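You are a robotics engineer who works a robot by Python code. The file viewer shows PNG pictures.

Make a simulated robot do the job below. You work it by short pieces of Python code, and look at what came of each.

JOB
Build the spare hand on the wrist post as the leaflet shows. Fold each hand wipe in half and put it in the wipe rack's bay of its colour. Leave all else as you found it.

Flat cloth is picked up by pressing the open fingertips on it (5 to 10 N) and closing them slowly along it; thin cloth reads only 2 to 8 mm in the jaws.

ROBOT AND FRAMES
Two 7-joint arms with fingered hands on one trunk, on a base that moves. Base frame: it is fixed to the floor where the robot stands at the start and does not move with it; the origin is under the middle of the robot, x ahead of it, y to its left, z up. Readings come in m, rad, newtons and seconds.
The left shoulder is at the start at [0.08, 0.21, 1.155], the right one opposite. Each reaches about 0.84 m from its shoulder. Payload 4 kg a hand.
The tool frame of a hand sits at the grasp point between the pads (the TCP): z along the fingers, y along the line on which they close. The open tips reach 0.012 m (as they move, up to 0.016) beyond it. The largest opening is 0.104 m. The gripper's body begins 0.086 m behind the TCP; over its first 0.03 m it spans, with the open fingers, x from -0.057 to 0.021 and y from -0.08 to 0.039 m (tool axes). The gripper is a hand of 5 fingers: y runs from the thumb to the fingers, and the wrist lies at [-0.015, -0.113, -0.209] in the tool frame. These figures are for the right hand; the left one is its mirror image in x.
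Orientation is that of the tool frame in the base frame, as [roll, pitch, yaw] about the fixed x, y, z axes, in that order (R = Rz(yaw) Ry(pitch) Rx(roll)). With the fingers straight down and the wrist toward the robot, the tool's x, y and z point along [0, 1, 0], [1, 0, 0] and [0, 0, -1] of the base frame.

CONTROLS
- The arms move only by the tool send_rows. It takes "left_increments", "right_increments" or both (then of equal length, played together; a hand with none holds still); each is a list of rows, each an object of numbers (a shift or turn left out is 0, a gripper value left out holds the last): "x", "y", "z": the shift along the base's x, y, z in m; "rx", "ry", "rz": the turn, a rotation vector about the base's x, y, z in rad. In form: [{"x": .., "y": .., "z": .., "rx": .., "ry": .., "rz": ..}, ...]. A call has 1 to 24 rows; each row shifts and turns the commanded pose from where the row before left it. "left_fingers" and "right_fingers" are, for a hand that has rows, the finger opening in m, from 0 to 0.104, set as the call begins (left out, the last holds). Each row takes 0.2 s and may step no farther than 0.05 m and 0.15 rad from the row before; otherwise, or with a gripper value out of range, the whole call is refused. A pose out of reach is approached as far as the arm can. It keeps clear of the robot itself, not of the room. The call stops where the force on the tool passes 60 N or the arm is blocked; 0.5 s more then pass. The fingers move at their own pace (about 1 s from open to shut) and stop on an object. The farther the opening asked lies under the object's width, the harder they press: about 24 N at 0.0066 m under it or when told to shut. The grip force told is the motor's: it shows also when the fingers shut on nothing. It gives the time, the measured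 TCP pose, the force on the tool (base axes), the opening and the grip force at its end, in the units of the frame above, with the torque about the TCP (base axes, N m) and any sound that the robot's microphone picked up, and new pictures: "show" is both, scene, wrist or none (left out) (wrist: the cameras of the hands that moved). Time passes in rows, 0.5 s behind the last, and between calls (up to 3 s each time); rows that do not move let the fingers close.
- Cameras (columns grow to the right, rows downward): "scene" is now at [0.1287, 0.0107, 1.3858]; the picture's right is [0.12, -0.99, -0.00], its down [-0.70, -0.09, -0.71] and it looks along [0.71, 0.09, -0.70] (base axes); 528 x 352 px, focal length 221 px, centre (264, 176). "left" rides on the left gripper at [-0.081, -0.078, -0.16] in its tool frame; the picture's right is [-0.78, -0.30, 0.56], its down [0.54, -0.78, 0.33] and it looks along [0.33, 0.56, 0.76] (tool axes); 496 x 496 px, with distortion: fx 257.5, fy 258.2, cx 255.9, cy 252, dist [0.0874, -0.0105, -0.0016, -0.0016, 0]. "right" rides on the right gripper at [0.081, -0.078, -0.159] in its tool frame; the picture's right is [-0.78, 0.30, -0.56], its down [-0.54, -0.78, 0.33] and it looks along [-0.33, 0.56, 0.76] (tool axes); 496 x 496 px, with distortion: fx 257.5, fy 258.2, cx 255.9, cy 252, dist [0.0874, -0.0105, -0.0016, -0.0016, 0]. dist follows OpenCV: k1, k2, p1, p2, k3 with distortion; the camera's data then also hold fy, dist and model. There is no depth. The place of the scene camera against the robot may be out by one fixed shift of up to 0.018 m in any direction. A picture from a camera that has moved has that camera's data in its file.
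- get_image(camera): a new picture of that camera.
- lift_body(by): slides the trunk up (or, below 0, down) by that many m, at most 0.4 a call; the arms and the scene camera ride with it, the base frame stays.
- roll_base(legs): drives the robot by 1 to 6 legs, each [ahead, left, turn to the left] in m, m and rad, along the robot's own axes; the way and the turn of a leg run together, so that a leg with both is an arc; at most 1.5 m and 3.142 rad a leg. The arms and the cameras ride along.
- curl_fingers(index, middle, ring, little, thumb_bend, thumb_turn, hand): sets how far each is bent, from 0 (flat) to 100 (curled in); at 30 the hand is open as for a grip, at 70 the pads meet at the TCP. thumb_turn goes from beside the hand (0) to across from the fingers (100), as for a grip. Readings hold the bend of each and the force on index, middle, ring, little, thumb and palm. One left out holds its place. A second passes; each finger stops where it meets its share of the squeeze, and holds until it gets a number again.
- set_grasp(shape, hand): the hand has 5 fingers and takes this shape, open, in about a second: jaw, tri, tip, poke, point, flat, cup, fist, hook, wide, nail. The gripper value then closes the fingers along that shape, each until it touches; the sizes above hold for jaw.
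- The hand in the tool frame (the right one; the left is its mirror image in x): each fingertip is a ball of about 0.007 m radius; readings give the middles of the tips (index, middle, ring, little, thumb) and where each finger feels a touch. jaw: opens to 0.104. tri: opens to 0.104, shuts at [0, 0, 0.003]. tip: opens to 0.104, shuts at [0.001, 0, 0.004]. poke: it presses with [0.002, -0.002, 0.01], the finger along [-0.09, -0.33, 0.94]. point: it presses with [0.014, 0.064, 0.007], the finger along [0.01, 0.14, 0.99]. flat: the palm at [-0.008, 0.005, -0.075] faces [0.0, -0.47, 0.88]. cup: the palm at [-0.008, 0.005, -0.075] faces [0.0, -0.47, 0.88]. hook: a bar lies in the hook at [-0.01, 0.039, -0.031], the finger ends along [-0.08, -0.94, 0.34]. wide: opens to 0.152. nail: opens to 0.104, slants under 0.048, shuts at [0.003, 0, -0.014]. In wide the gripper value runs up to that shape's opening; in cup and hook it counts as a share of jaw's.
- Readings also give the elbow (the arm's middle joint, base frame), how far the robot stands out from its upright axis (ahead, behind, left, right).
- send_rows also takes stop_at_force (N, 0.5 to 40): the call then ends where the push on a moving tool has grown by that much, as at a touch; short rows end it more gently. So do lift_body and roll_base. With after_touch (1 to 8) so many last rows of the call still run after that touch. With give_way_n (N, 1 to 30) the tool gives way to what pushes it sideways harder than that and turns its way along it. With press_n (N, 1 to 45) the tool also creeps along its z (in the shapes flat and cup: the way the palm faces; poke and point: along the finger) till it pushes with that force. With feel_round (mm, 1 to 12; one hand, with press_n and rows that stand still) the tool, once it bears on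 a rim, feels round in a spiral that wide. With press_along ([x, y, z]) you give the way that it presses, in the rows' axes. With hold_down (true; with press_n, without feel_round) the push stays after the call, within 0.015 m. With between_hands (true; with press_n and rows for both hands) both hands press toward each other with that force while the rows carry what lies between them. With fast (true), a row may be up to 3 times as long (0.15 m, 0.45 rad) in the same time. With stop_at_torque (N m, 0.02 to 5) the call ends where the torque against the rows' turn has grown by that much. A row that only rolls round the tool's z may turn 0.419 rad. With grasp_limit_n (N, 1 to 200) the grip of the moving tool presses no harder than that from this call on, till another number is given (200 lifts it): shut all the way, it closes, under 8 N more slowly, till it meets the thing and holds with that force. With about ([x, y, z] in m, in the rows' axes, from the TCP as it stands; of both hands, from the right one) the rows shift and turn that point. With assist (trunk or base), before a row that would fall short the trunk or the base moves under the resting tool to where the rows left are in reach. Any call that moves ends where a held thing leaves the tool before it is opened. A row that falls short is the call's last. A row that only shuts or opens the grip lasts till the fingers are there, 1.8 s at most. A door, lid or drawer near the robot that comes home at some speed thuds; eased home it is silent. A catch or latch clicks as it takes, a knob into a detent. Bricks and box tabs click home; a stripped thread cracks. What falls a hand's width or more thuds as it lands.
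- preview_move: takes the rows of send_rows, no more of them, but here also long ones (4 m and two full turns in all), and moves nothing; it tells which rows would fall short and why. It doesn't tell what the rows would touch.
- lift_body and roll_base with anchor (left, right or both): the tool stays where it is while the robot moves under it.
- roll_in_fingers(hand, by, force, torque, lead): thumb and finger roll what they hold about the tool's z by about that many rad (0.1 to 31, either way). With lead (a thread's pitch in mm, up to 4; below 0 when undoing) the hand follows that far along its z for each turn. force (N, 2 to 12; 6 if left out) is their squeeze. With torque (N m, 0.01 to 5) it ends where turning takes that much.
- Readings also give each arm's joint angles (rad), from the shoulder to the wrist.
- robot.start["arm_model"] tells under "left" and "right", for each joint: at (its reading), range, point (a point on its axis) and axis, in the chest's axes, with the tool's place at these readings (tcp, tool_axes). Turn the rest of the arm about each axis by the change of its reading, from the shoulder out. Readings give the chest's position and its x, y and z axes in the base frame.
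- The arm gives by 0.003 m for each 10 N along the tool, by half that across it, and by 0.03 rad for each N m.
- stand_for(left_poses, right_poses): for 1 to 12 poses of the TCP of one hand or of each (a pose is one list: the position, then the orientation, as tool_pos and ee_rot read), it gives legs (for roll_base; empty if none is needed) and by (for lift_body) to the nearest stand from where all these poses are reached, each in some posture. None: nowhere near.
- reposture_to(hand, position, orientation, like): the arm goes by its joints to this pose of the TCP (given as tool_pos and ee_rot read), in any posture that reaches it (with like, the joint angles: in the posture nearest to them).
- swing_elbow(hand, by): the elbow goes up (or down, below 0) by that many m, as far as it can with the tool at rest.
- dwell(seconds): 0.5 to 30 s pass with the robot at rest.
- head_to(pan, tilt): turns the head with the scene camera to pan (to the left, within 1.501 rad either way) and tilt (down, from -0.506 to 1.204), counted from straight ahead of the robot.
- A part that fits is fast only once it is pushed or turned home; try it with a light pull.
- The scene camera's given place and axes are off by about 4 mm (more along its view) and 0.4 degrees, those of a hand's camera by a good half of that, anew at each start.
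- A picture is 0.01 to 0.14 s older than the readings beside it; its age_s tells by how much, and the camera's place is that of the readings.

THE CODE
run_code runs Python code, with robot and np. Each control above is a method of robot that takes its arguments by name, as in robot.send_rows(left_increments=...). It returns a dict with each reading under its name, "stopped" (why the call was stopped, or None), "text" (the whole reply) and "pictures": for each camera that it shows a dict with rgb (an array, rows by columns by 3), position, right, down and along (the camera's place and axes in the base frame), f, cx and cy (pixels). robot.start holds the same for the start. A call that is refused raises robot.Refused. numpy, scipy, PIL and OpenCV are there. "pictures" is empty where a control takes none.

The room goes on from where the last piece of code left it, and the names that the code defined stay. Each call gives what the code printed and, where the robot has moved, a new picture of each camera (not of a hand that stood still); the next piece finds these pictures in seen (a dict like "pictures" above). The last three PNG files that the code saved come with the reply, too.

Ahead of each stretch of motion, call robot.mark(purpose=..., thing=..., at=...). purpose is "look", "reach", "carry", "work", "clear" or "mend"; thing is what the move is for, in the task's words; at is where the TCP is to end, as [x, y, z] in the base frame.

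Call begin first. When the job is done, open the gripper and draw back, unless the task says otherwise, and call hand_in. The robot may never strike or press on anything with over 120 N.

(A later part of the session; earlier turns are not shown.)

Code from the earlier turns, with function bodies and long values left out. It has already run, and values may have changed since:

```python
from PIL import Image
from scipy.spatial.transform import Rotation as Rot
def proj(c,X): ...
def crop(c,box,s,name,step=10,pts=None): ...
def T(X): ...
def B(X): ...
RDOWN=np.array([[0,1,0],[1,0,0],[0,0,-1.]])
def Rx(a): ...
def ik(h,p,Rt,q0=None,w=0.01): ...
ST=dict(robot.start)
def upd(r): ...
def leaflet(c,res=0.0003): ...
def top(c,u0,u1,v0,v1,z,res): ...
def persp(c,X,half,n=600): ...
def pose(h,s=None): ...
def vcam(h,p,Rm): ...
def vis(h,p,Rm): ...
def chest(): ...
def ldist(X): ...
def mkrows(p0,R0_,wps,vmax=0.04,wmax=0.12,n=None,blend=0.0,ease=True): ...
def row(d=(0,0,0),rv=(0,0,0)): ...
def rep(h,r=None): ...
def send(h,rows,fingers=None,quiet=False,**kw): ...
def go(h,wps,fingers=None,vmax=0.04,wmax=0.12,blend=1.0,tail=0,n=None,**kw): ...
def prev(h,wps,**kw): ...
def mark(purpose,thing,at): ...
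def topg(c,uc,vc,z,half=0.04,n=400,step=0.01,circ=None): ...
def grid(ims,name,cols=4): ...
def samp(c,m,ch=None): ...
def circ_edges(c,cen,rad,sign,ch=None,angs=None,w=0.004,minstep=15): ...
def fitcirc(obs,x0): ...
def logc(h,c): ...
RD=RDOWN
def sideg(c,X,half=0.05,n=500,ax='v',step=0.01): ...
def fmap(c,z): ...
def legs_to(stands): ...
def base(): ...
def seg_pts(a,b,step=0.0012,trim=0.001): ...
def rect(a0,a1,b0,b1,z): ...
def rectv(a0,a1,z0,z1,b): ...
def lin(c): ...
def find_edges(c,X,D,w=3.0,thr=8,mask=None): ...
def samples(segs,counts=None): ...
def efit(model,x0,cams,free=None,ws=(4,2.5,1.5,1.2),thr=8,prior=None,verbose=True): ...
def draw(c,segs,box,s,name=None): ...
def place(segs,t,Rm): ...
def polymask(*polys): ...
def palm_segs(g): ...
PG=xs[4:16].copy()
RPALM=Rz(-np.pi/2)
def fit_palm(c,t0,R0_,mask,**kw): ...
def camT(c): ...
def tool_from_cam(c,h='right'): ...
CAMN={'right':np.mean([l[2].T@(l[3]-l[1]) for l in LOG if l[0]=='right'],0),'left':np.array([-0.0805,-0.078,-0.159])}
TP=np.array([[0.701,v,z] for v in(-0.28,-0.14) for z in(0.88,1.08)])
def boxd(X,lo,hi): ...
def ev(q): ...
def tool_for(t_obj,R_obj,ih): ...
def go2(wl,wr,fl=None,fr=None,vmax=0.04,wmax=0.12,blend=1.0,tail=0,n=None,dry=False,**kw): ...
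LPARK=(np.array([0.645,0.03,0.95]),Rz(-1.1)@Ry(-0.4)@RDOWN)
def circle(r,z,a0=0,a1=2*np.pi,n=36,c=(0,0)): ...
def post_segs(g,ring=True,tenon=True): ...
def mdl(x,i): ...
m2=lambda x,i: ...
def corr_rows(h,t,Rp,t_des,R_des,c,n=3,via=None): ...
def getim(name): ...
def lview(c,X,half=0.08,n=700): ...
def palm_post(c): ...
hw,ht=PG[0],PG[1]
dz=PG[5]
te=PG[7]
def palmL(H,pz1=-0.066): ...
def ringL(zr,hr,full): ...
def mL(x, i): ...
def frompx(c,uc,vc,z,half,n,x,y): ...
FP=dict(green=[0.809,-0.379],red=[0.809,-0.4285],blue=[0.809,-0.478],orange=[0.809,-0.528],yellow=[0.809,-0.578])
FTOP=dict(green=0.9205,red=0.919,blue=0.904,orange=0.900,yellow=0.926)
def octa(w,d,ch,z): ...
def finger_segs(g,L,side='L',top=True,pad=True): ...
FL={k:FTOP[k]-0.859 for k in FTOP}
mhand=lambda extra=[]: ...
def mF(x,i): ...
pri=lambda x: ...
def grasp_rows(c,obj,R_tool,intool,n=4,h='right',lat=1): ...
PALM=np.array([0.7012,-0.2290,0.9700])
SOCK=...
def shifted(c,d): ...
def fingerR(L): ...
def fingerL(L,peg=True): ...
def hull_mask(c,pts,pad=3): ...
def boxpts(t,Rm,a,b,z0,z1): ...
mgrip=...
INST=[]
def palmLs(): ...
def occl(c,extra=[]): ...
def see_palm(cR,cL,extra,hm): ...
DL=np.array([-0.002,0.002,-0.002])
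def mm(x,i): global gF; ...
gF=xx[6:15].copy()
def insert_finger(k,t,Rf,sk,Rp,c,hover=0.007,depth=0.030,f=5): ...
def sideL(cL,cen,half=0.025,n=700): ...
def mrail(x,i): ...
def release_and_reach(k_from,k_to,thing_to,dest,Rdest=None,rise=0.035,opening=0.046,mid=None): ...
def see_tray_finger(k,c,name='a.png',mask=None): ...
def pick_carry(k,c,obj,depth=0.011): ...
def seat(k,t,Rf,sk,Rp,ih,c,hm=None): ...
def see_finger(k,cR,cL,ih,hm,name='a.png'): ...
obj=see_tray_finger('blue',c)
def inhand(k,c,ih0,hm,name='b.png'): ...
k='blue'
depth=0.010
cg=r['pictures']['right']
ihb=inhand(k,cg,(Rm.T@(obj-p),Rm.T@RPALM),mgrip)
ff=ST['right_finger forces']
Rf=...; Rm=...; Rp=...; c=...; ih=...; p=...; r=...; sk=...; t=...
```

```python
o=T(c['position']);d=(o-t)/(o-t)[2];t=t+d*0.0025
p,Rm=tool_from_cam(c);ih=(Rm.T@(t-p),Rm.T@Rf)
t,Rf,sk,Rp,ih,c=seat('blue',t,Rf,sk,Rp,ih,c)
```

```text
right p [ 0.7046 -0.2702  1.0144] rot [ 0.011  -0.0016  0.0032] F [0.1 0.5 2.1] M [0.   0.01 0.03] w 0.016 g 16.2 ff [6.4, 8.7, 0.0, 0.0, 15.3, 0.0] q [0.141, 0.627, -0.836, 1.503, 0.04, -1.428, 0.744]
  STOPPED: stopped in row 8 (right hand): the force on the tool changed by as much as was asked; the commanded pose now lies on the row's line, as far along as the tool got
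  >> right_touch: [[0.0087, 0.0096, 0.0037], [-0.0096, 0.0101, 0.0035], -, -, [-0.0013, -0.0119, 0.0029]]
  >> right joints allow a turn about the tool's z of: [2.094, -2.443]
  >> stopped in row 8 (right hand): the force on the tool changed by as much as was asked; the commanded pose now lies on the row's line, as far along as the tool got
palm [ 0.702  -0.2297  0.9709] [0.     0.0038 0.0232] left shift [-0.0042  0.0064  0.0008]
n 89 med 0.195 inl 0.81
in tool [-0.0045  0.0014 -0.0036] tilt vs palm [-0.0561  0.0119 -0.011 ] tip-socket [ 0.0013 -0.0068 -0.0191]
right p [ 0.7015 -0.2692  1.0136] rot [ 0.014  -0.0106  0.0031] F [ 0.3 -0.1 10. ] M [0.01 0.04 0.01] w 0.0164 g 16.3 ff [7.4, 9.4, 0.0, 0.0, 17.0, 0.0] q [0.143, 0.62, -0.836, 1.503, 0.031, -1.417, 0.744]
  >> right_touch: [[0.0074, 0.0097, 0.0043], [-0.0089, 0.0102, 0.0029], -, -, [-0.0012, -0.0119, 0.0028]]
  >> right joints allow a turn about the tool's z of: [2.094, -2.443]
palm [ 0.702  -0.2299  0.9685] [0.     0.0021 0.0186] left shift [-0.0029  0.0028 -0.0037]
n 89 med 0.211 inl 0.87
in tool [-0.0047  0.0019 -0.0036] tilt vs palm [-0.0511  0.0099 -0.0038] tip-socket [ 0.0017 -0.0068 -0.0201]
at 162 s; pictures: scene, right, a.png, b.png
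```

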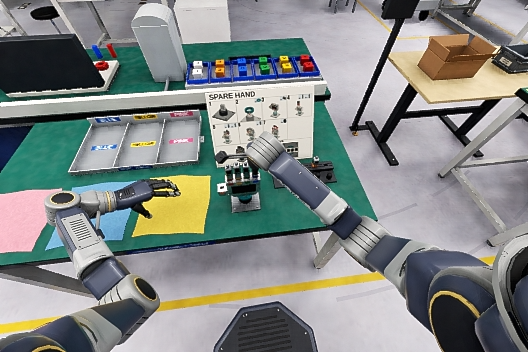

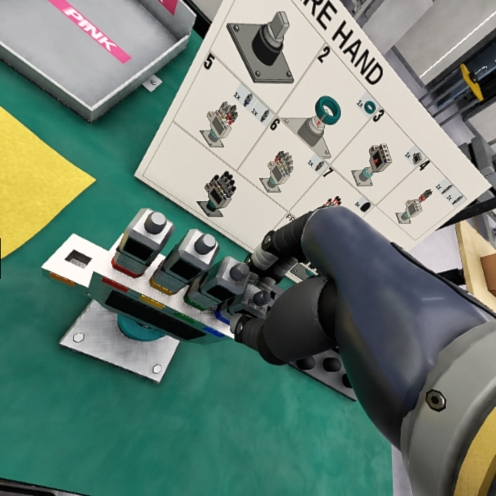

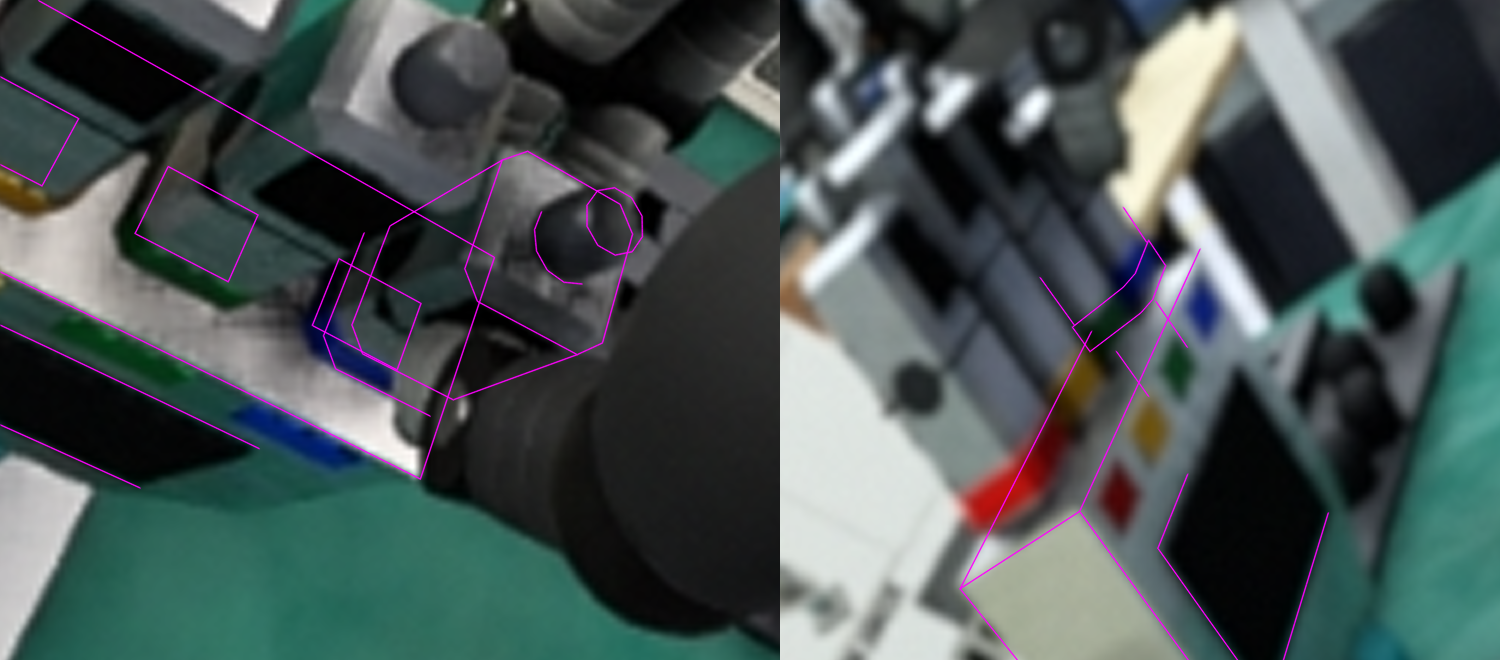

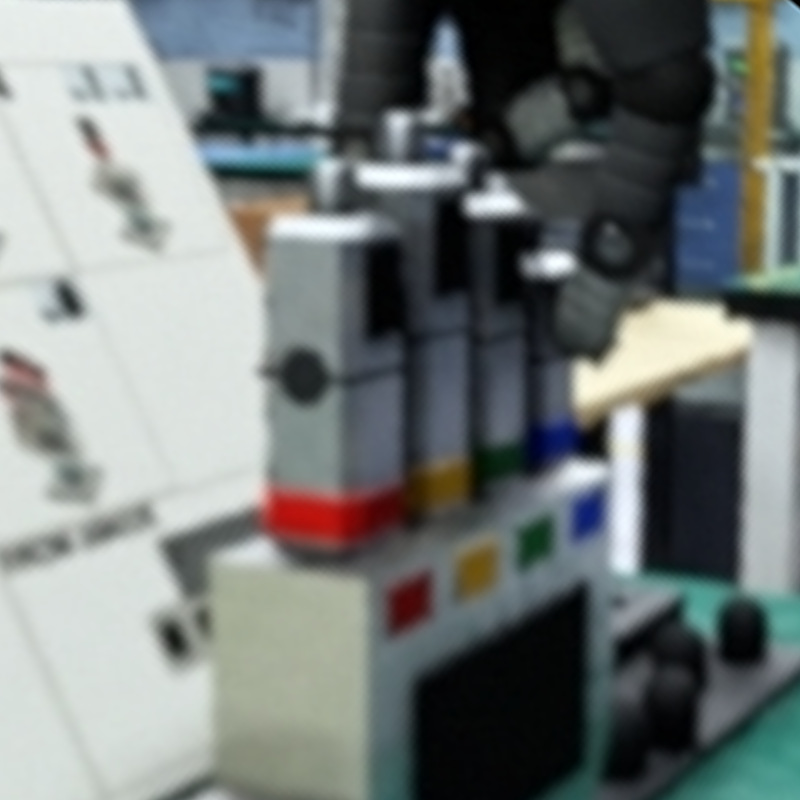

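```python
RLEAN=Rx(-0.47)@RDOWN
GP=np.array([0.0,-0.0015,0.0035])       # midpoint of the fingertips in the tool
def tcp_for_grip(G,Rm): return np.array(G)-Rm@GP
Gs=SOCK['orange']+[0,0.0005,0.0063+FL['orange']-0.012];Gt=np.r_[FP['orange'],FTOP['orange']-0.012]
cp,C=chest()
for G in(Gs,Gs+[0,0,0.165],Gt):
    pt=tcp_for_grip(G,RLEAN);q,e,er,mg=ik('right',C.T@(pt-cp),C.T@RLEAN,ST['right_joint angles']);print(pt,q,round(e,4),round(mg,2),'cam',pt+RLEAN@CAMN['right'])
LPARK2=(LPARK[0]+[-0.01,0.075,-0.01],LPARK[1])
pt=tcp_for_grip(Gs,RLEAN)
go2([LPARK2],[(pose('right')[0]+[0,0,0.1],RD),(pt+[0,0,0.165],RLEAN),(pt,RLEAN)],dry=True);
print(proj(vcam('left',*LPARK2),B(TP)).round().tolist())
```

```text
[ 0.7027 -0.1499  0.9624] [-0.7503  0.918  -0.1832  0.5803 -0.6326 -1.4063  0.8165] 0.0 0.55 cam [ 0.6243 -0.0059  1.0688]
[ 0.7027 -0.1499  1.1274] [-0.4258  1.2762 -1.0711  0.8698  0.2284 -1.8056  0.8744] 0.0 0.2 cam [ 0.6243 -0.0059  1.2338]
[ 0.8115 -0.5274  0.8932] [ 0.132   0.6515 -0.2938  0.8005 -0.4119 -0.8603  0.2045] 0.0 0.77 cam [ 0.733  -0.3834  0.9997]
12 every row is in reach
left fingertips at the last pose, as now bent (base frame): [[0.638, 0.159, 0.959], [0.652, 0.168, 0.959], [0.665, 0.178, 0.963], [0.672, 0.195, 0.979], [0.579, 0.25, 0.915]]
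right fingertips at the last pose, as now bent (base frame): [[0.732, -0.028, 0.95], [0.734, -0.043, 0.958], [0.714, -0.029, 1.027], [0.714, -0.038, 1.036], [0.703, -0.041, 0.955]]
[[315.0, 137.0], [244.0, 15.0], [299.0, 186.0], [204.0, 52.0]]
at 162 s; pictures: scene
```

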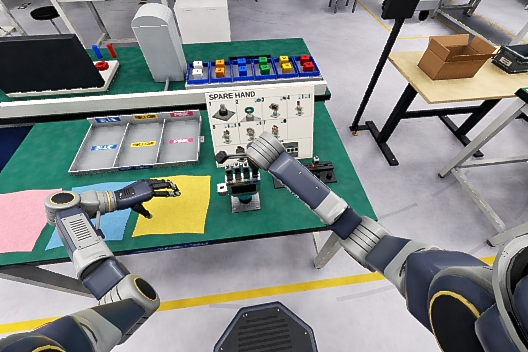

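```python
INST.append('blue')
r=release_and_reach('blue finger','orange','orange thumb',tcp_for_grip(Gt,RLEAN)+[0.001,0,0.042],Rdest=RLEAN,rise=0.04,mid=[([0.76,-0.41,1.04],Rx(-0.15)@RDOWN)])
c=r['pictures']['right'];obj=see_tray_finger('orange',c)
```

```text
right p [ 0.8129 -0.5283  0.9356] rot [-0.47    0.0089 -0.0038] F [0.3 1.3 0.1] M [-0.02 -0.02  0.03] w 0.0458 g 0.1 ff [0.0, 0.1, 0.0, 0.1, 0.0, 0.0] q [0.405, 0.766, -0.885, 0.953, -0.087, -1.045, 0.351]
  >> right joints allow a turn about the tool's z of: [1.047, -1.222]
n 149 med 0.22 inl 0.8
orange [ 0.8122 -0.5355  0.8962  0.0248  0.0162 -0.0002]
at 166 s; pictures: scene, right, a.png
```

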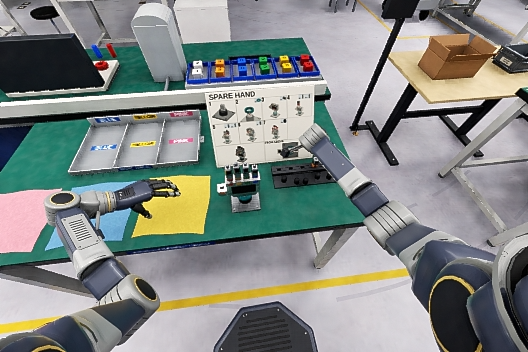

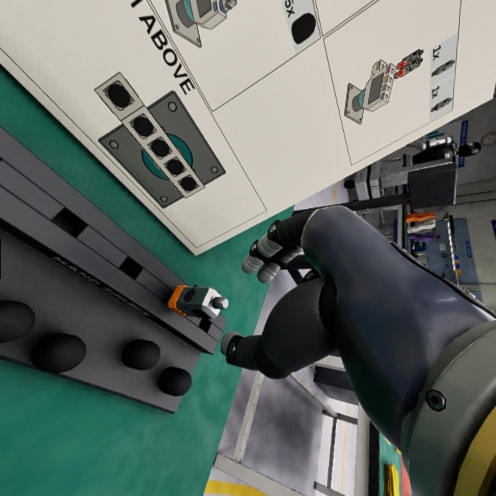

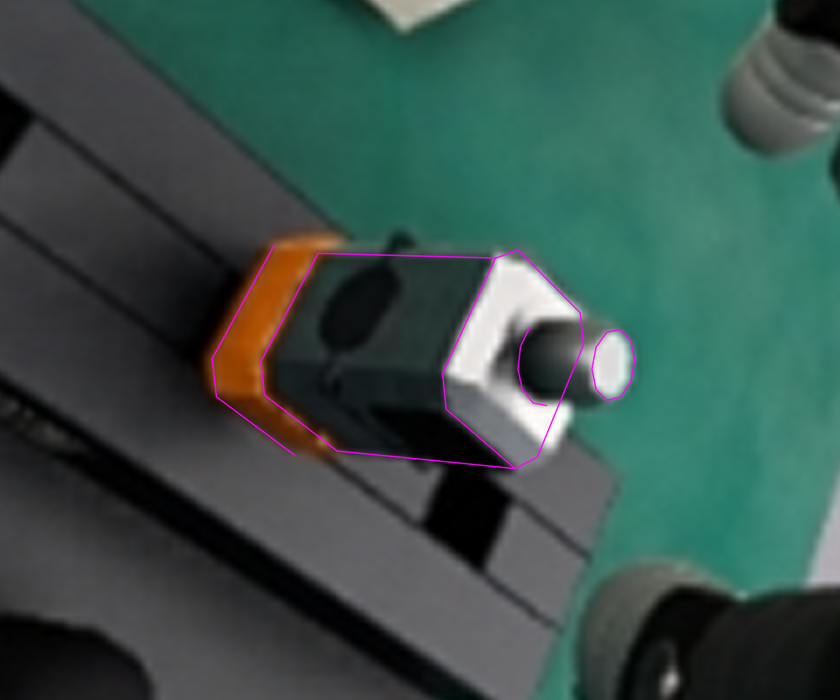

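```python
def fingerLean(L):
    w,d,ch,ct,hb,eb,rp,hp,rp2=gF
    O=octa(w,d,ch,-ct);s=[(O[i],O[(i+1)%8]) for i in(0,7,6)]
    Bt=octa(w,d,ch,-L+hb);Bb=octa(w+eb*0.6,d+eb*0.6,ch,-L)
    for i in(7,0,6): s+=[(Bt[i],Bt[(i+1)%8]),(Bb[i],Bb[(i+1)%8])]
    s+=[(O[5],Bt[5]),(O[1],Bt[1])]+circle(rp2,hp,n=10)
    return s
k='orange';m=lambda x,i: place(fingerLean(x[6]),x[:3],Rot.from_rotvec(x[3:6]).as_matrix()@RPALM)
x0=np.r_[FP[k],FTOP[k],0,0,0,FL[k]]
x=efit(m,x0,[(c,mhand())],ws=(4,3,2,1.2),thr=4,free=[0,1,5,6]);print(x,FL[k])
c1=proj(c,B(x[:3]-[0,0,0.02])).astype(int);draw(c,m(x,0),(c1[0]-60,c1[1]-50,c1[0]+60,c1[1]+50),7,'a.png');obj=x[:3]
```

```text
n 101 med 0.193 inl 0.7
[ 0.8096 -0.5301  0.9021  0.      0.      0.0034  0.0409] 0.04122728962240033
at 166 s; pictures: a.png
```

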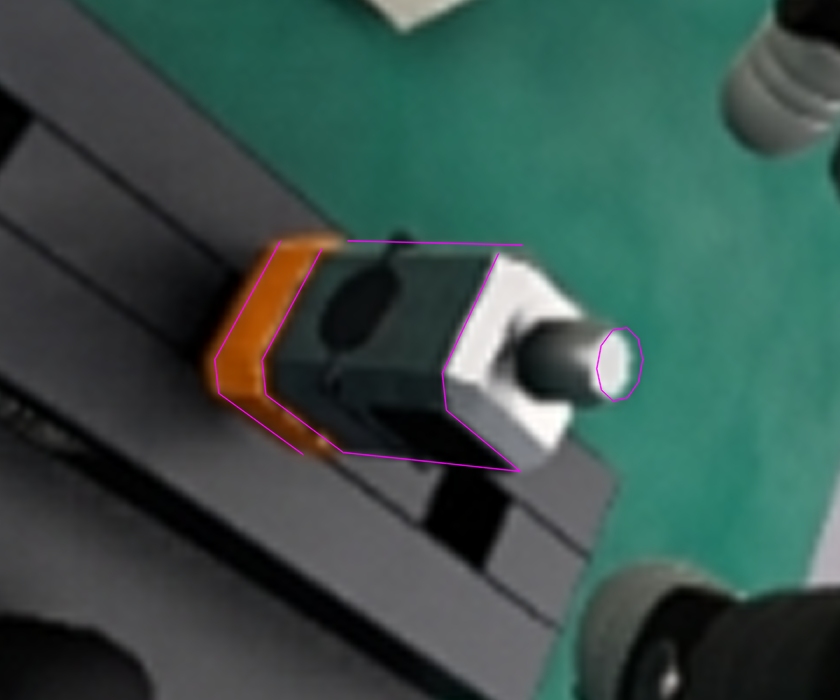

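```python
send('right',grasp_rows(c,obj-[0,0,0.012],RLEAN,[-0.0012,-0.0015,0.0035],n=3),quiet=True)
r=send('right',[row()]*4,fingers=0.0,grasp_limit_n=16,show='wrist');cg=r['pictures']['right'];print(ST['right_fingertips'],ST['right_bend'])
mgripL=polymask([(496,496),(496,300),(330,200),(280,210),(238,255),(231,280),(238,290),(247,283),(270,290),(275,288),(263,321),(245,311),(226,311),(225,335),(232,348),(265,372),(340,370),(400,496)])
m=lambda x,i: place(fingerLean(FL[k]),x[:3],Rot.from_rotvec(x[3:6]).as_matrix()@RPALM)
x=efit(m,np.r_[obj,0,0,0],[(cg,mgripL)],ws=(4,3,2,1.2),thr=4,free=[0,1,3,4,5],prior=lambda x:x[3:6]/0.02);print(x)
c1=proj(cg,B(x[:3]-[0,0,0.02])).astype(int);draw(cg,m(x,0),(c1[0]-60,c1[1]-50,c1[0]+60,c1[1]+50),7,'a.png')
p,Rm=tool_from_cam(cg);iho=(Rm.T@(x[:3]-p),Rm.T@Rot.from_rotvec(x[3:6]).as_matrix()@RPALM);print(iho[0]);zg_orange=pose('right')[0][2]
```

```text
right p [ 0.8116 -0.5265  0.8915] rot [-0.472  -0.0023  0.0035] F [-0.1  0.  -0.2] M [0.   0.   0.03] w 0.0171 g 16.3 ff [7.4, 7.8, 0.0, 0.0, 15.2, 0.1] q [0.374, 0.737, -0.89, 0.833, -0.141, -0.918, 0.419]
  >> right_touch: [[0.0079, 0.012, 0.0041], [-0.008, 0.0097, 0.0029], -, -, [-0.0003, -0.0107, 0.0026]]
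  >> right joints allow a turn about the tool's z of: [0.873, -1.222]
[[0.0082, 0.0143, 0.0031], [-0.0076, 0.0144, 0.0028], [-0.0237, -0.0073, -0.0634], [-0.036, -0.0075, -0.068], [0.0003, -0.0167, 0.0026]] [64.0, 64.0, 100.0, 100.0, 63.0, 100.0]
n 67 med 0.191 inl 0.78
[ 0.8112 -0.5299  0.9021  0.002   0.0518 -0.0008]
[-0.0072 -0.0002 -0.0073]
at 169 s; pictures: scene, right, a.png
```

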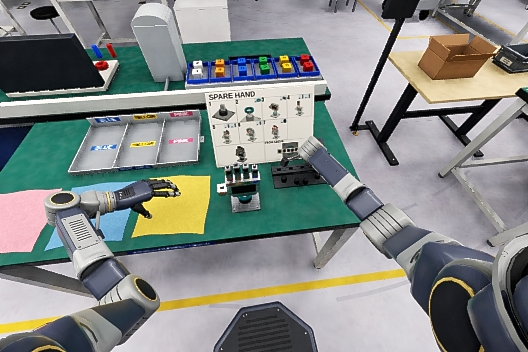

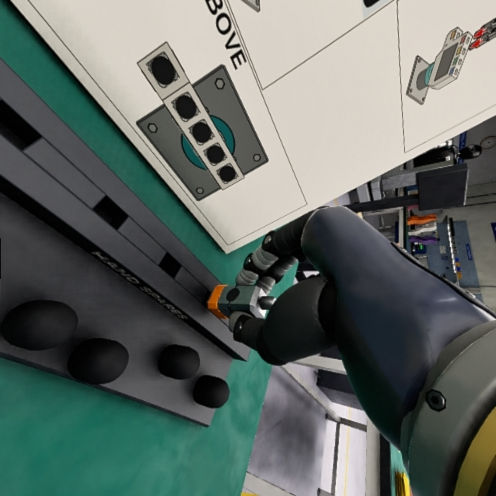

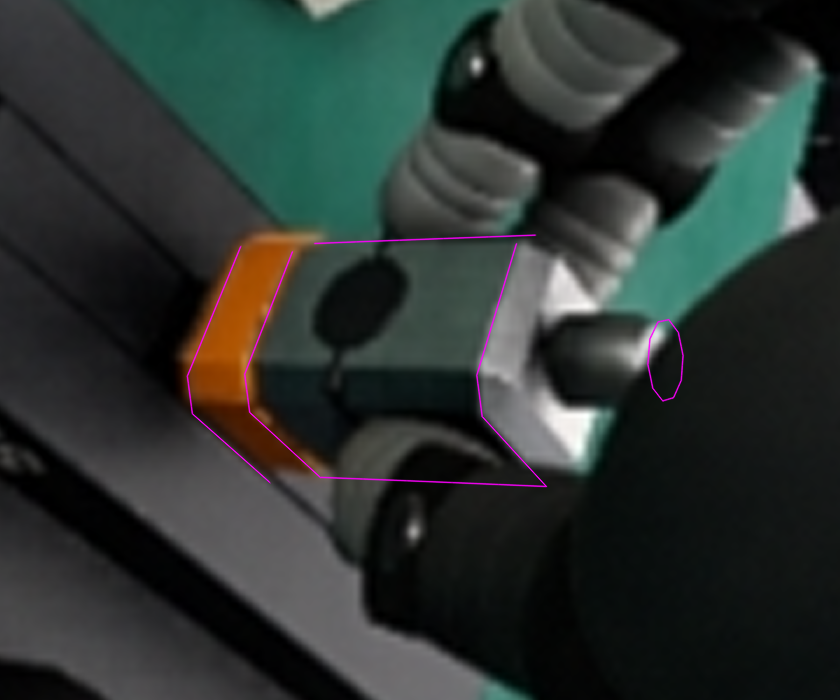

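```python
r=upd(robot.curl_fingers(ring=25,little=25,hand='right'));rep('right',r);print(ST['right_fingertips'],ST['right_bend'])
```

```text
right p [ 0.8116 -0.5265  0.8915] rot [-0.472  -0.0023  0.0035] F [-0.4 -0.4 -1.1] M [-0.01 -0.01 -0.02] w 0.0172 g 15.4 ff [7.2, 7.8, 0.0, 0.0, 15.1, 0.0] q [0.374, 0.737, -0.89, 0.833, -0.141, -0.918, 0.419]
  >> right_touch: [[0.0079, 0.0114, 0.004], [-0.008, 0.0101, 0.003], -, -, [-0.0002, -0.0102, 0.0035]]
[[0.0082, 0.0143, 0.0031], [-0.0076, 0.0144, 0.0028], [-0.0263, -0.0061, -0.0492], [-0.0369, -0.0073, -0.0549], [0.0003, -0.0167, 0.0026]] [64.0, 64.0, 91.0, 92.0, 63.0, 100.0]
at 170 s; pictures: scene
```

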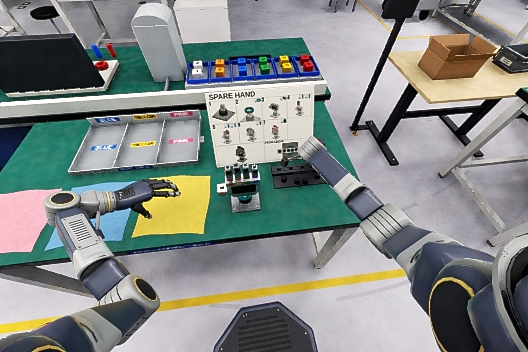

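```python
print('\n'.join(r['text'].split('\n')[-6:]))
s=SOCK['orange'];mark('carry','orange thumb',s+[0.002,0.002,0.039])
r=send('right',[row((0,0,0.006)),row((0,0,0.012)),row((0,0,0.02)),row((-0.005,0,0.035)),row((-0.01,0.005,0.04)),row((-0.005,0.005,0.02))],show='wrist');print(ST['right_fingertips'],ST['right_bend'])
```

```text
trunk travel left (down, up): [-0.733, 0.107]
robot x, y, heading: [0.1919, -0.2244, 0.188]
stands out: [0.709, 0.27, 0.503, 0.365]
chest position: [0.1915, -0.2226, 1.3577]
chest axes: [[0.9824, 0.1866, -0.0029], [-0.1866, 0.9824, -0.0002], [0.0028, 0.0007, 1.0]]
head pan, tilt: [-0.148, 0.948]
right p [ 0.7944 -0.5181  1.0275] rot [-0.471  -0.0065  0.0054] F [ 0.2  0.4 -0.5] M [ 0.01 -0.    0.02] w 0.0172 g 14.9 ff [7.4, 7.7, 0.0, 0.0, 15.1, 0.0] q [0.469, 0.791, -0.869, 1.265, -0.035, -1.319, 0.246]
  >> right_touch: [[0.0079, 0.0107, 0.0044], [-0.0082, 0.01, 0.0034], -, -, [0.0003, -0.0105, 0.003]]
  >> right joints allow a turn about the tool's z of: [1.571, -1.745]
[[0.0082, 0.0143, 0.0031], [-0.0076, 0.0144, 0.0028], [-0.0268, -0.0043, -0.044], [-0.0366, -0.005, -0.0523], [0.0003, -0.0167, 0.0026]] [64.0, 64.0, 88.0, 89.0, 63.0, 100.0]
at 172 s; pictures: scene, right
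```

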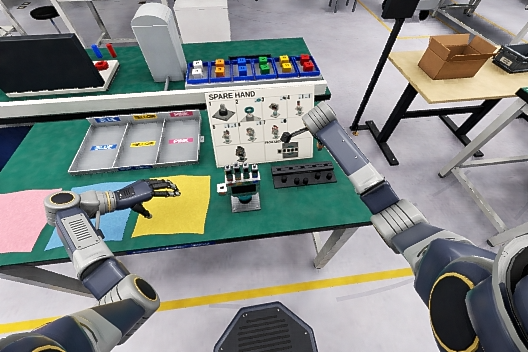

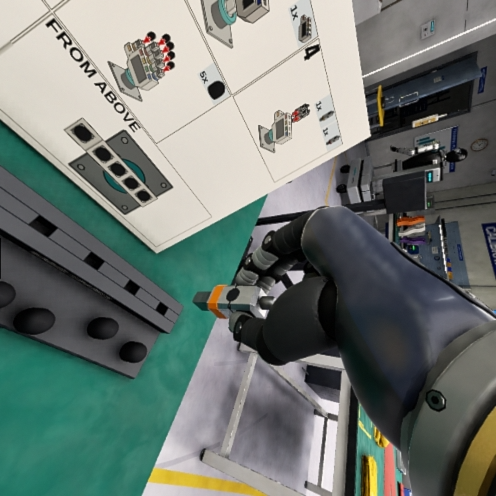

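```python
r=upd(robot.curl_fingers(ring=20,little=20,hand='right'));rep('right',r);print(ST['right_fingertips'],ST['right_bend'],ST['clock'])
```

```text
right p [ 0.7948 -0.518   1.0277] rot [-0.471  -0.006   0.0035] F [-0.7 -1.3 -0.2] M [0.01 0.03 0.02] w 0.0172 g 15.1 ff [7.4, 7.7, 0.0, 0.0, 15.2, 0.0] q [0.468, 0.792, -0.869, 1.264, -0.035, -1.319, 0.246]
  >> right_touch: [[0.008, 0.0105, 0.0042], [-0.0086, 0.0098, 0.0031], -, -, [-0.0002, -0.0113, 0.0028]]
[[0.0082, 0.0143, 0.0031], [-0.0076, 0.0144, 0.0028], [-0.0279, 0.004, -0.028], [-0.0386, 0.002, -0.0393], [0.0003, -0.0167, 0.0026]] [64.0, 64.0, 79.0, 80.0, 63.0, 100.0] 173.3
at 173 s; pictures: scene
```

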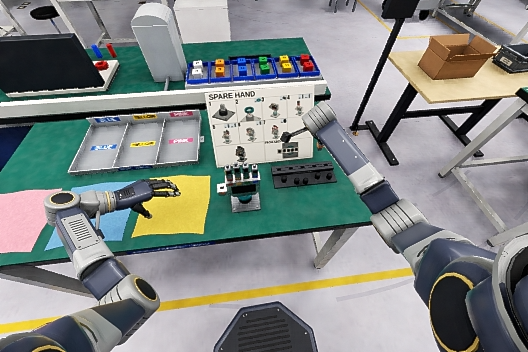

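```python
for i in range(4):
    r=upd(robot.curl_fingers(ring=38,little=38,hand='right'));print(ST['right_fingertips'],ST['right_bend'],ST['right_finger forces'],ST['clock'])
    if max(ST['right_bend'][2:4])<=50: break
```

```text
[[0.0082, 0.0143, 0.0031], [-0.0076, 0.0144, 0.0028], [-0.0263, 0.0204, -0.0166], [-0.0384, 0.0071, -0.0301], [0.0003, -0.0167, 0.0026]] [64.0, 64.0, 70.0, 76.0, 63.0, 100.0] [7.9, 8.3, 0.1, 0.0, 16.2, 0.0] 174.4
[[0.0082, 0.0143, 0.0031], [-0.0076, 0.0144, 0.0028], [-0.0269, 0.0301, -0.0089], [-0.0372, 0.0123, -0.0243], [0.0003, -0.0167, 0.0026]] [64.0, 64.0, 56.0, 72.0, 63.0, 100.0] [7.7, 8.1, 0.0, 0.1, 15.7, 0.0] 175.5
[[0.0082, 0.0143, 0.0031], [-0.0076, 0.0144, 0.0028], [-0.0265, 0.0366, -0.0033], [-0.0375, 0.0157, -0.0192], [0.0003, -0.0167, 0.0026]] [64.0, 64.0, 48.0, 69.0, 63.0, 100.0] [7.5, 8.0, 0.0, 0.1, 15.4, 0.0] 176.5
[[0.0082, 0.0143, 0.0031], [-0.0076, 0.0144, 0.0028], [-0.027, 0.0447, -0.0014], [-0.0377, 0.0248, -0.0151], [0.0003, -0.0167, 0.0026]] [64.0, 64.0, 42.0, 61.0, 62.0, 100.0] [7.2, 7.7, 0.0, 0.0, 15.0, 0.1] 177.5
at 178 s; pictures: scene
```

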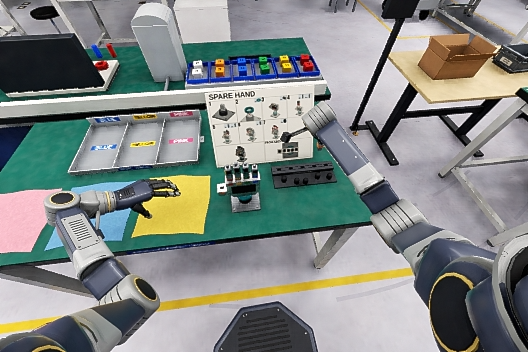

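```python
ps=tcp_for_grip(Gs,RLEAN)
wr=[([0.76,-0.42,1.12],RLEAN),([0.71,-0.22,1.135],RLEAN),([ps[0]-0.001,ps[1]+0.012,1.125],RLEAN),([ps[0]-0.001,ps[1]+0.008,1.06],RLEAN),([ps[0]-0.001,ps[1]+0.003,0.996],RLEAN)]
pl,Rl=pose('left');pr,Rr=pose('right')
rr_=mkrows(pr,Rr,wr,vmax=0.032,blend=0.7)+[row()];rl=mkrows(pl,Rl,[LPARK2],n=6);rl+=[row()]*(len(rr_)-6);print(len(rr_))
pv=robot.preview_move(left_increments=rl,right_increments=rr_);print(pv['text'][:200])
if 'every row is in reach' in pv['text']:
    r=upd(robot.send_rows(left_increments=rl,right_increments=rr_,show='wrist'));rep('right',r);print(ST['right_fingertips'])
    c=r['pictures']['right'];cl=r['pictures']['left']
    crop(c,(140,220,320,370),7,'a.png');Image.fromarray(lview(cl,[0.70,-0.17,0.99],0.1,900)).save('b.png')
```

```text
20
every row is in reach
left fingertips at the last pose, as now bent (base frame): [[0.637, 0.16, 0.959], [0.651, 0.169, 0.958], [0.665, 0.179, 0.963], [0.671, 0.196, 0.979], [0.578, 0.25, 0.914]]
righ
right p [ 0.6991 -0.1438  0.9938] rot [-0.47    0.003  -0.0024] F [-0.4 -0.7 -0.5] M [ 0.02 -0.    0.02] w 0.0172 g 15.0 ff [7.2, 7.6, 0.0, 0.0, 14.9, 0.0] q [-0.553, 1.019, -0.855, 0.684, -0.077, -1.567, 0.942]
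  >> right_touch: [[0.0084, 0.0105, 0.0036], [-0.0079, 0.0103, 0.0024], -, -, [-0.0005, -0.0109, 0.003]]
  >> left joints allow a turn about the tool's z of: [1.222, -4.887]
  >> right joints allow a turn about the tool's z of: [0.349, -1.745]
[[0.0082, 0.0143, 0.0031], [-0.0076, 0.0144, 0.0028], [-0.0266, 0.0457, -0.0007], [-0.0377, 0.0248, -0.0151], [0.0003, -0.0167, 0.0026]]
at 182 s; pictures: scene, right, left, a.png, b.png
```

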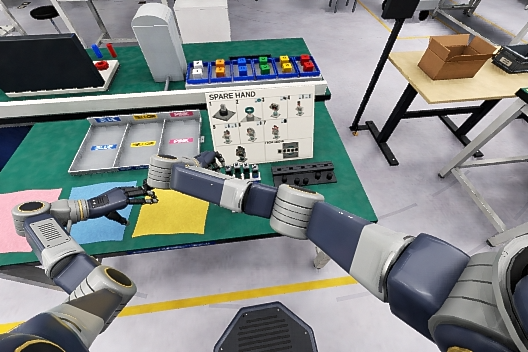

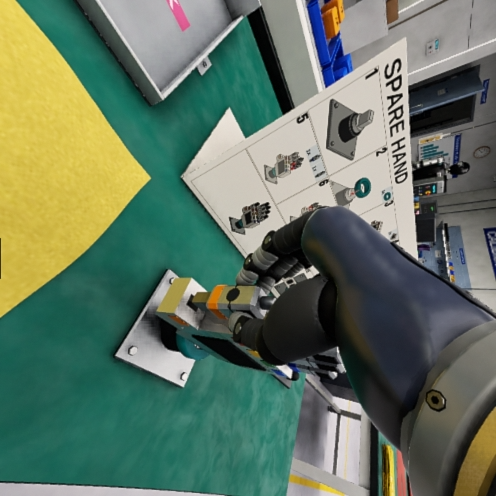

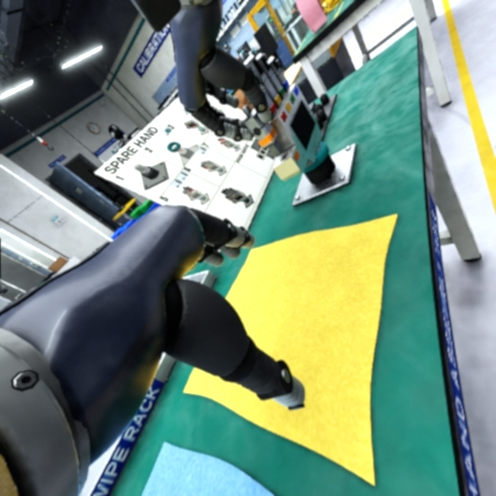

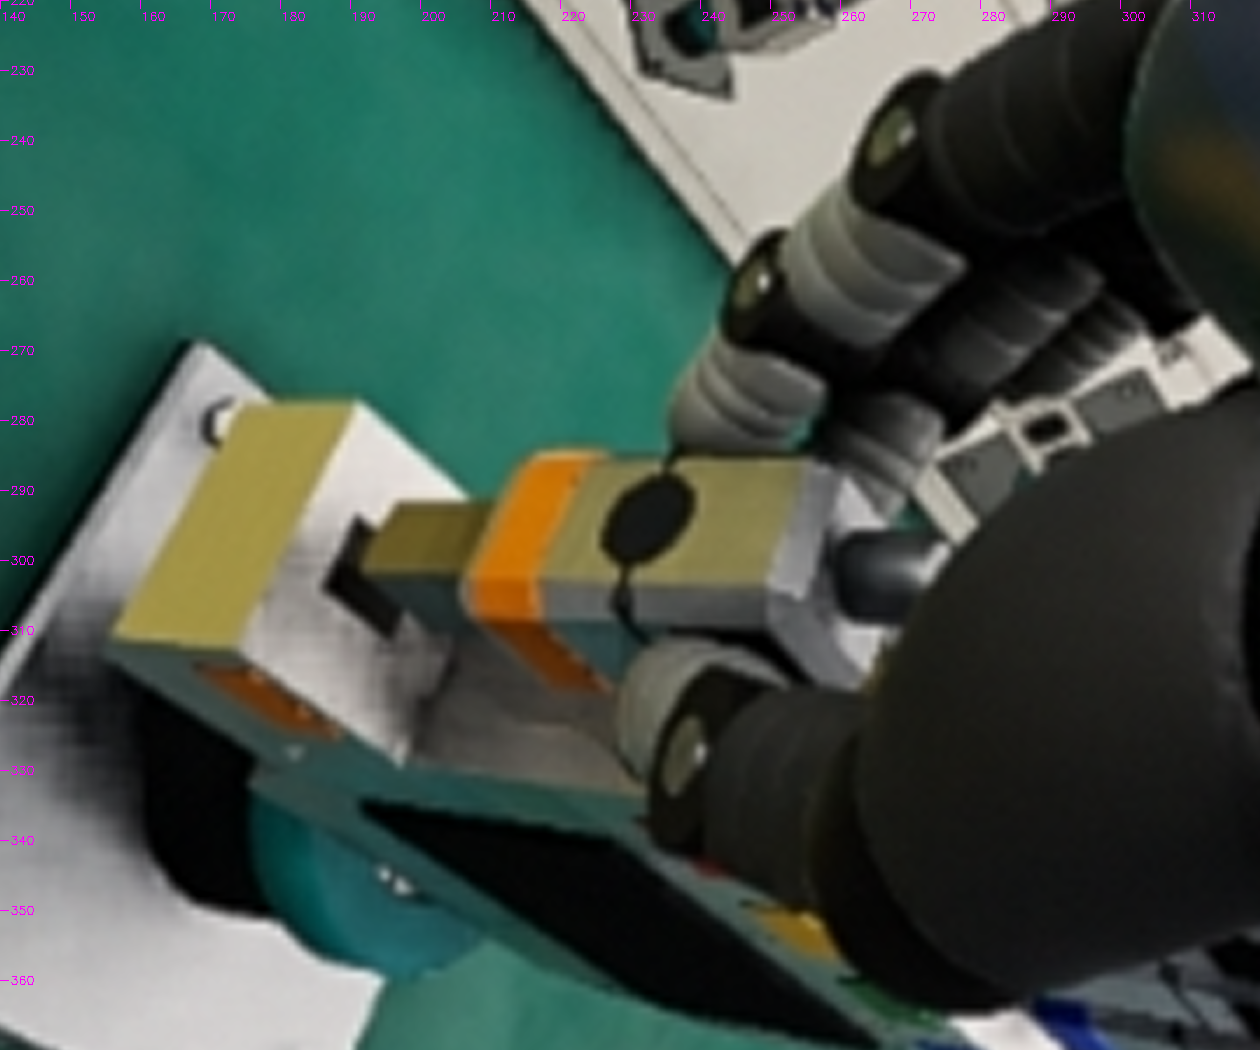

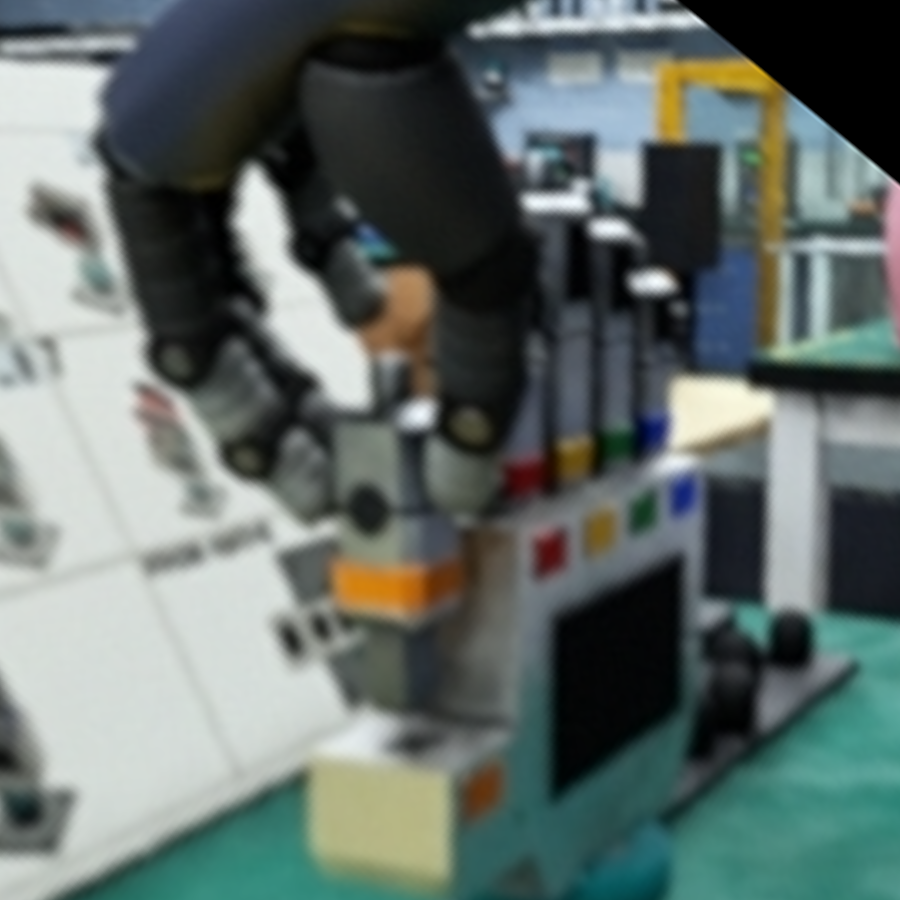

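```python
ta=PG[6];sa,sb=PG[3],PG[4]
def palmLeanR():
    s=[((te,-ht,dz),(te,ht,dz)),((te,-ht,dz),(-hw,-ht,dz)),((te,ht,dz),(-0.07,ht,dz)),((te,ht,dz),(te,ht,dz-0.02)),((te,-ht,dz),(te,-ht,dz-0.02)),((-hw,-ht,dz),(-hw,-ht,-0.01))]
    s+=[((ta-sa,-sb,dz),(ta-sa,sb,dz)),((ta-sa,-sb,dz),(ta+sa,-sb,dz))]
    s+=[((-0.0425,-0.0175,-0.0214),(-0.0425,-0.0175,-0.068)),((-0.0425,-0.0185,-0.0699),(0.04,-0.0185,-0.0699)),((-0.0425,-0.0175,-0.0214),(0.02,-0.0175,-0.0214))]
    return s
def palmLeanL():
    s=[((te,-ht,dz),(te,ht,dz)),((te,ht,dz),(te,ht,dz-0.02)),((te,-ht,dz),(te,-ht,dz-0.02)),((te,-ht,dz),(-hw,-ht,dz)),((-hw,-ht,0),(-hw,-ht,dz+0.004))]
    s+=rectv(-0.0425,0.0425,-0.0678,-0.0214,-0.018)
    return s
def pegR(L,pa,pb): return [((-pa,pb,-L-0.008),(-pa,pb,-L-0.021)),((-pa,-pb,-L-0.009),(-pa,-pb,-L-0.021))]
def see_thumb(c,cl,ih,peg=True,name='a.png'):
    global DL
    L=FL['orange'];p,Rm=tool_from_cam(c);t0=p+Rm@ih[0];R0_=Rm@ih[1]
    ex=[boxpts(t0,R0_,0.011,0.011,-L-0.003,0.01)]+([boxpts(t0,R0_,0.007,0.005,-L-0.024,-L)] if peg else [])
    mk=mgripL.copy()
    for e in ex: mk|=hull_mask(c,e,2)
    m=lambda x,i: place(palmLeanR(),x[:3],Rot.from_rotvec(x[3:6]).as_matrix()@RPALM)
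    x=efit(m,list(PALM)+[0,0,0],[(c,mk)],ws=(4,2.5,1.5,1.2),prior=lambda x:np.r_[x[3:6]/0.004,(x[:3]-PALM)/0.002]);tp,Rp=x[:3],Rot.from_rotvec(x[3:6]).as_matrix()@RPALM
    d=efit(lambda x,i: place(palmLeanL(),tp-x,Rp),DL,[(cl,hull_mask(cl,ex[0],1))],ws=(3,2,1.5),thr=3,prior=lambda x:(x-DL)/0.002);cl2=shifted(cl,d);print('palm',x,d)
    fl=fingerL(L,False)[2:]+[fingerL(L,False)[0]]
    m=lambda x,i: place((fingerLean(L)[:11]+(pegR(L,0.0068,0.0047) if peg else [])) if i==0 else fl,x[:3],Rot.from_rotvec(x[3:6]).as_matrix()@R0_)
    x=efit(m,list(t0)+[0,0,0],[(c,mgripL),(cl2,None)],ws=(3,2,1.5,1.0),thr=4,prior=lambda x:np.r_[(x[:3]-t0)/0.002,x[3:]/0.05])
    t,Rf=x[:3],Rot.from_rotvec(x[3:6]).as_matrix()@R0_
    sk=tp+Rp@RPALM.T@(SOCK['orange']-PALM);tip=t+Rf@[0,0,-L-0.022]
    print('in tool',Rm.T@(t-p),'tilt vs palm',Rot.from_matrix(Rf@Rp.T).as_rotvec(),'tip-socket',tip-sk)
    cc=proj(cl2,B(tip+[0,0,0.015])).astype(int);c1=proj(c,B(tip+[0,0,0.015])).astype(int)
    a=draw(c,m(x,0)+place(palmLeanR(),tp,Rp),(c1[0]-60,c1[1]-45,c1[0]+60,c1[1]+55),7);b=draw(cl2,m(x,1)+place(palmLeanL(),tp,Rp),(cc[0]-45,cc[1]-55,cc[0]+55,cc[1]+45),7)
    Image.fromarray(np.hstack([a,b])).save(name)
    return t,Rf,sk,Rp,(Rm.T@(t-p),Rm.T@Rf)
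DL=np.array([-0.003,0.003,-0.002])
t,Rf,sk,Rp,ih=see_thumb(c,cl,(iho[0],RLEAN.T@RPALM))
```

```text
n 243 med 0.098 inl 0.98
n 313 med 0.19 inl 0.89
palm [ 0.7022 -0.2344  0.9698  0.     -0.0008  0.0194] [-0.0041  0.0046  0.0005]
n 138 med 0.123 inl 0.92
in tool [-0.0078  0.0007 -0.006 ] tilt vs palm [ 0.005   0.0342 -0.026 ] tip-socket [-0.0023  0.009   0.0157]
at 182 s; pictures: a.png
```

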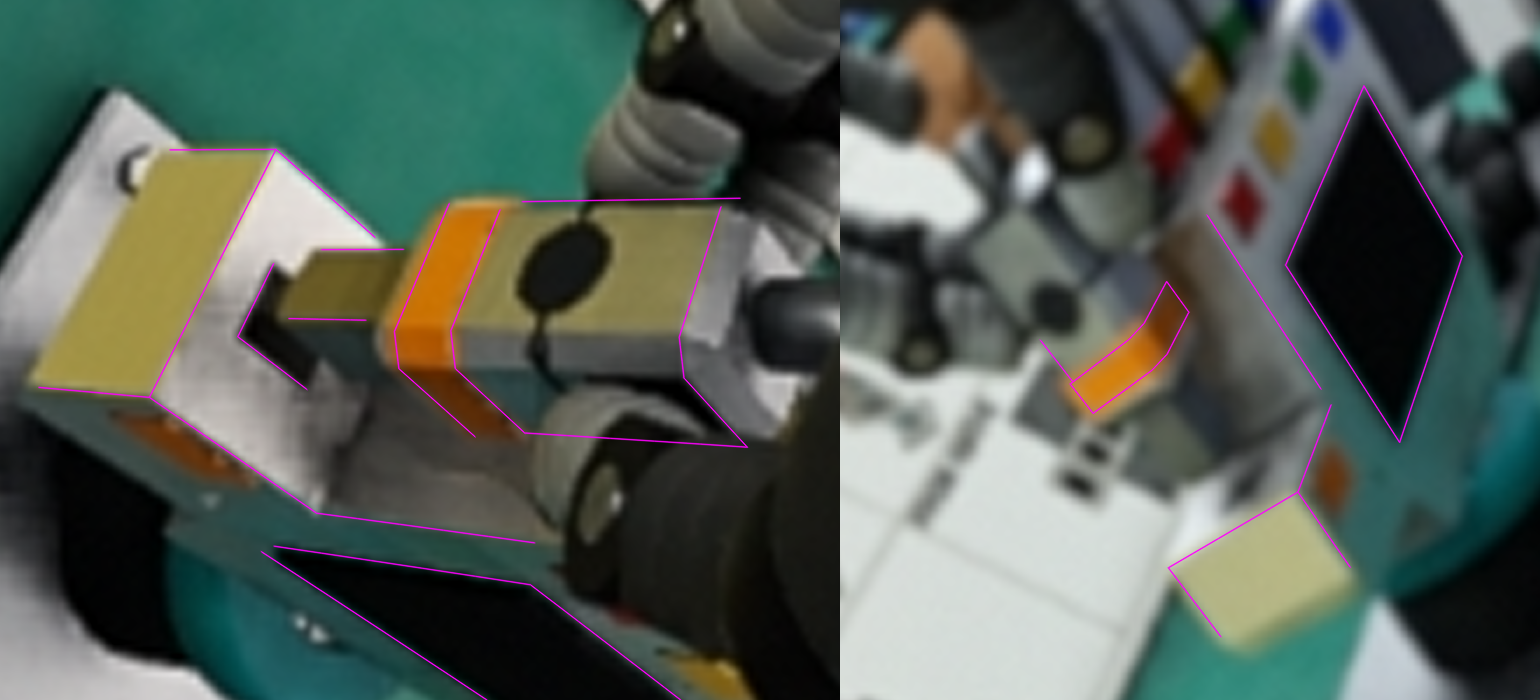

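```python
L=FL['orange'];Rd=Rot.from_rotvec([0.004,0.006,0.005]).as_matrix()@RPALM
rows=corr_rows('right',t,Rf,sk+[0,0.0003,0.006]-Rd@[0,0,-L-0.022],Rd,c,n=3)+[row()]
r=send('right',rows,show='wrist');c=r['pictures']['right'];cl=getim('left')
t,Rf,sk,Rp,ih=see_thumb(c,cl,ih)
Image.fromarray(lview(cl,[0.70,-0.17,0.99],0.1,900)).save('b.png')
```

```text
right p [ 0.7001 -0.1539  0.9858] rot [-0.47   -0.0267  0.001 ] F [ 0.1 -0.2 -1.2] M [-0.    0.04  0.02] w 0.0172 g 15.4 ff [7.3, 7.6, 0.1, 0.0, 15.0, 0.0] q [-0.511, 0.97, -0.878, 0.752, -0.112, -1.562, 0.956]
  >> right_touch: [[0.0074, 0.0106, 0.0038], [-0.0081, 0.01, 0.0034], -, -, [-0.0004, -0.0109, 0.0029]]
  >> right joints allow a turn about the tool's z of: [0.524, -1.745]
n 228 med 0.097 inl 0.97
n 320 med 0.252 inl 0.88
palm [ 0.7029 -0.2337  0.969  -0.0005  0.      0.0218] [-0.0032  0.0043 -0.0005]
n 133 med 0.231 inl 0.87
in tool [-0.0077  0.0005 -0.0062] tilt vs palm [ 0.0255  0.0175 -0.0165] tip-socket [-0.0019 -0.0002  0.007 ]
at 184 s; pictures: scene, right, a.png, b.png
```

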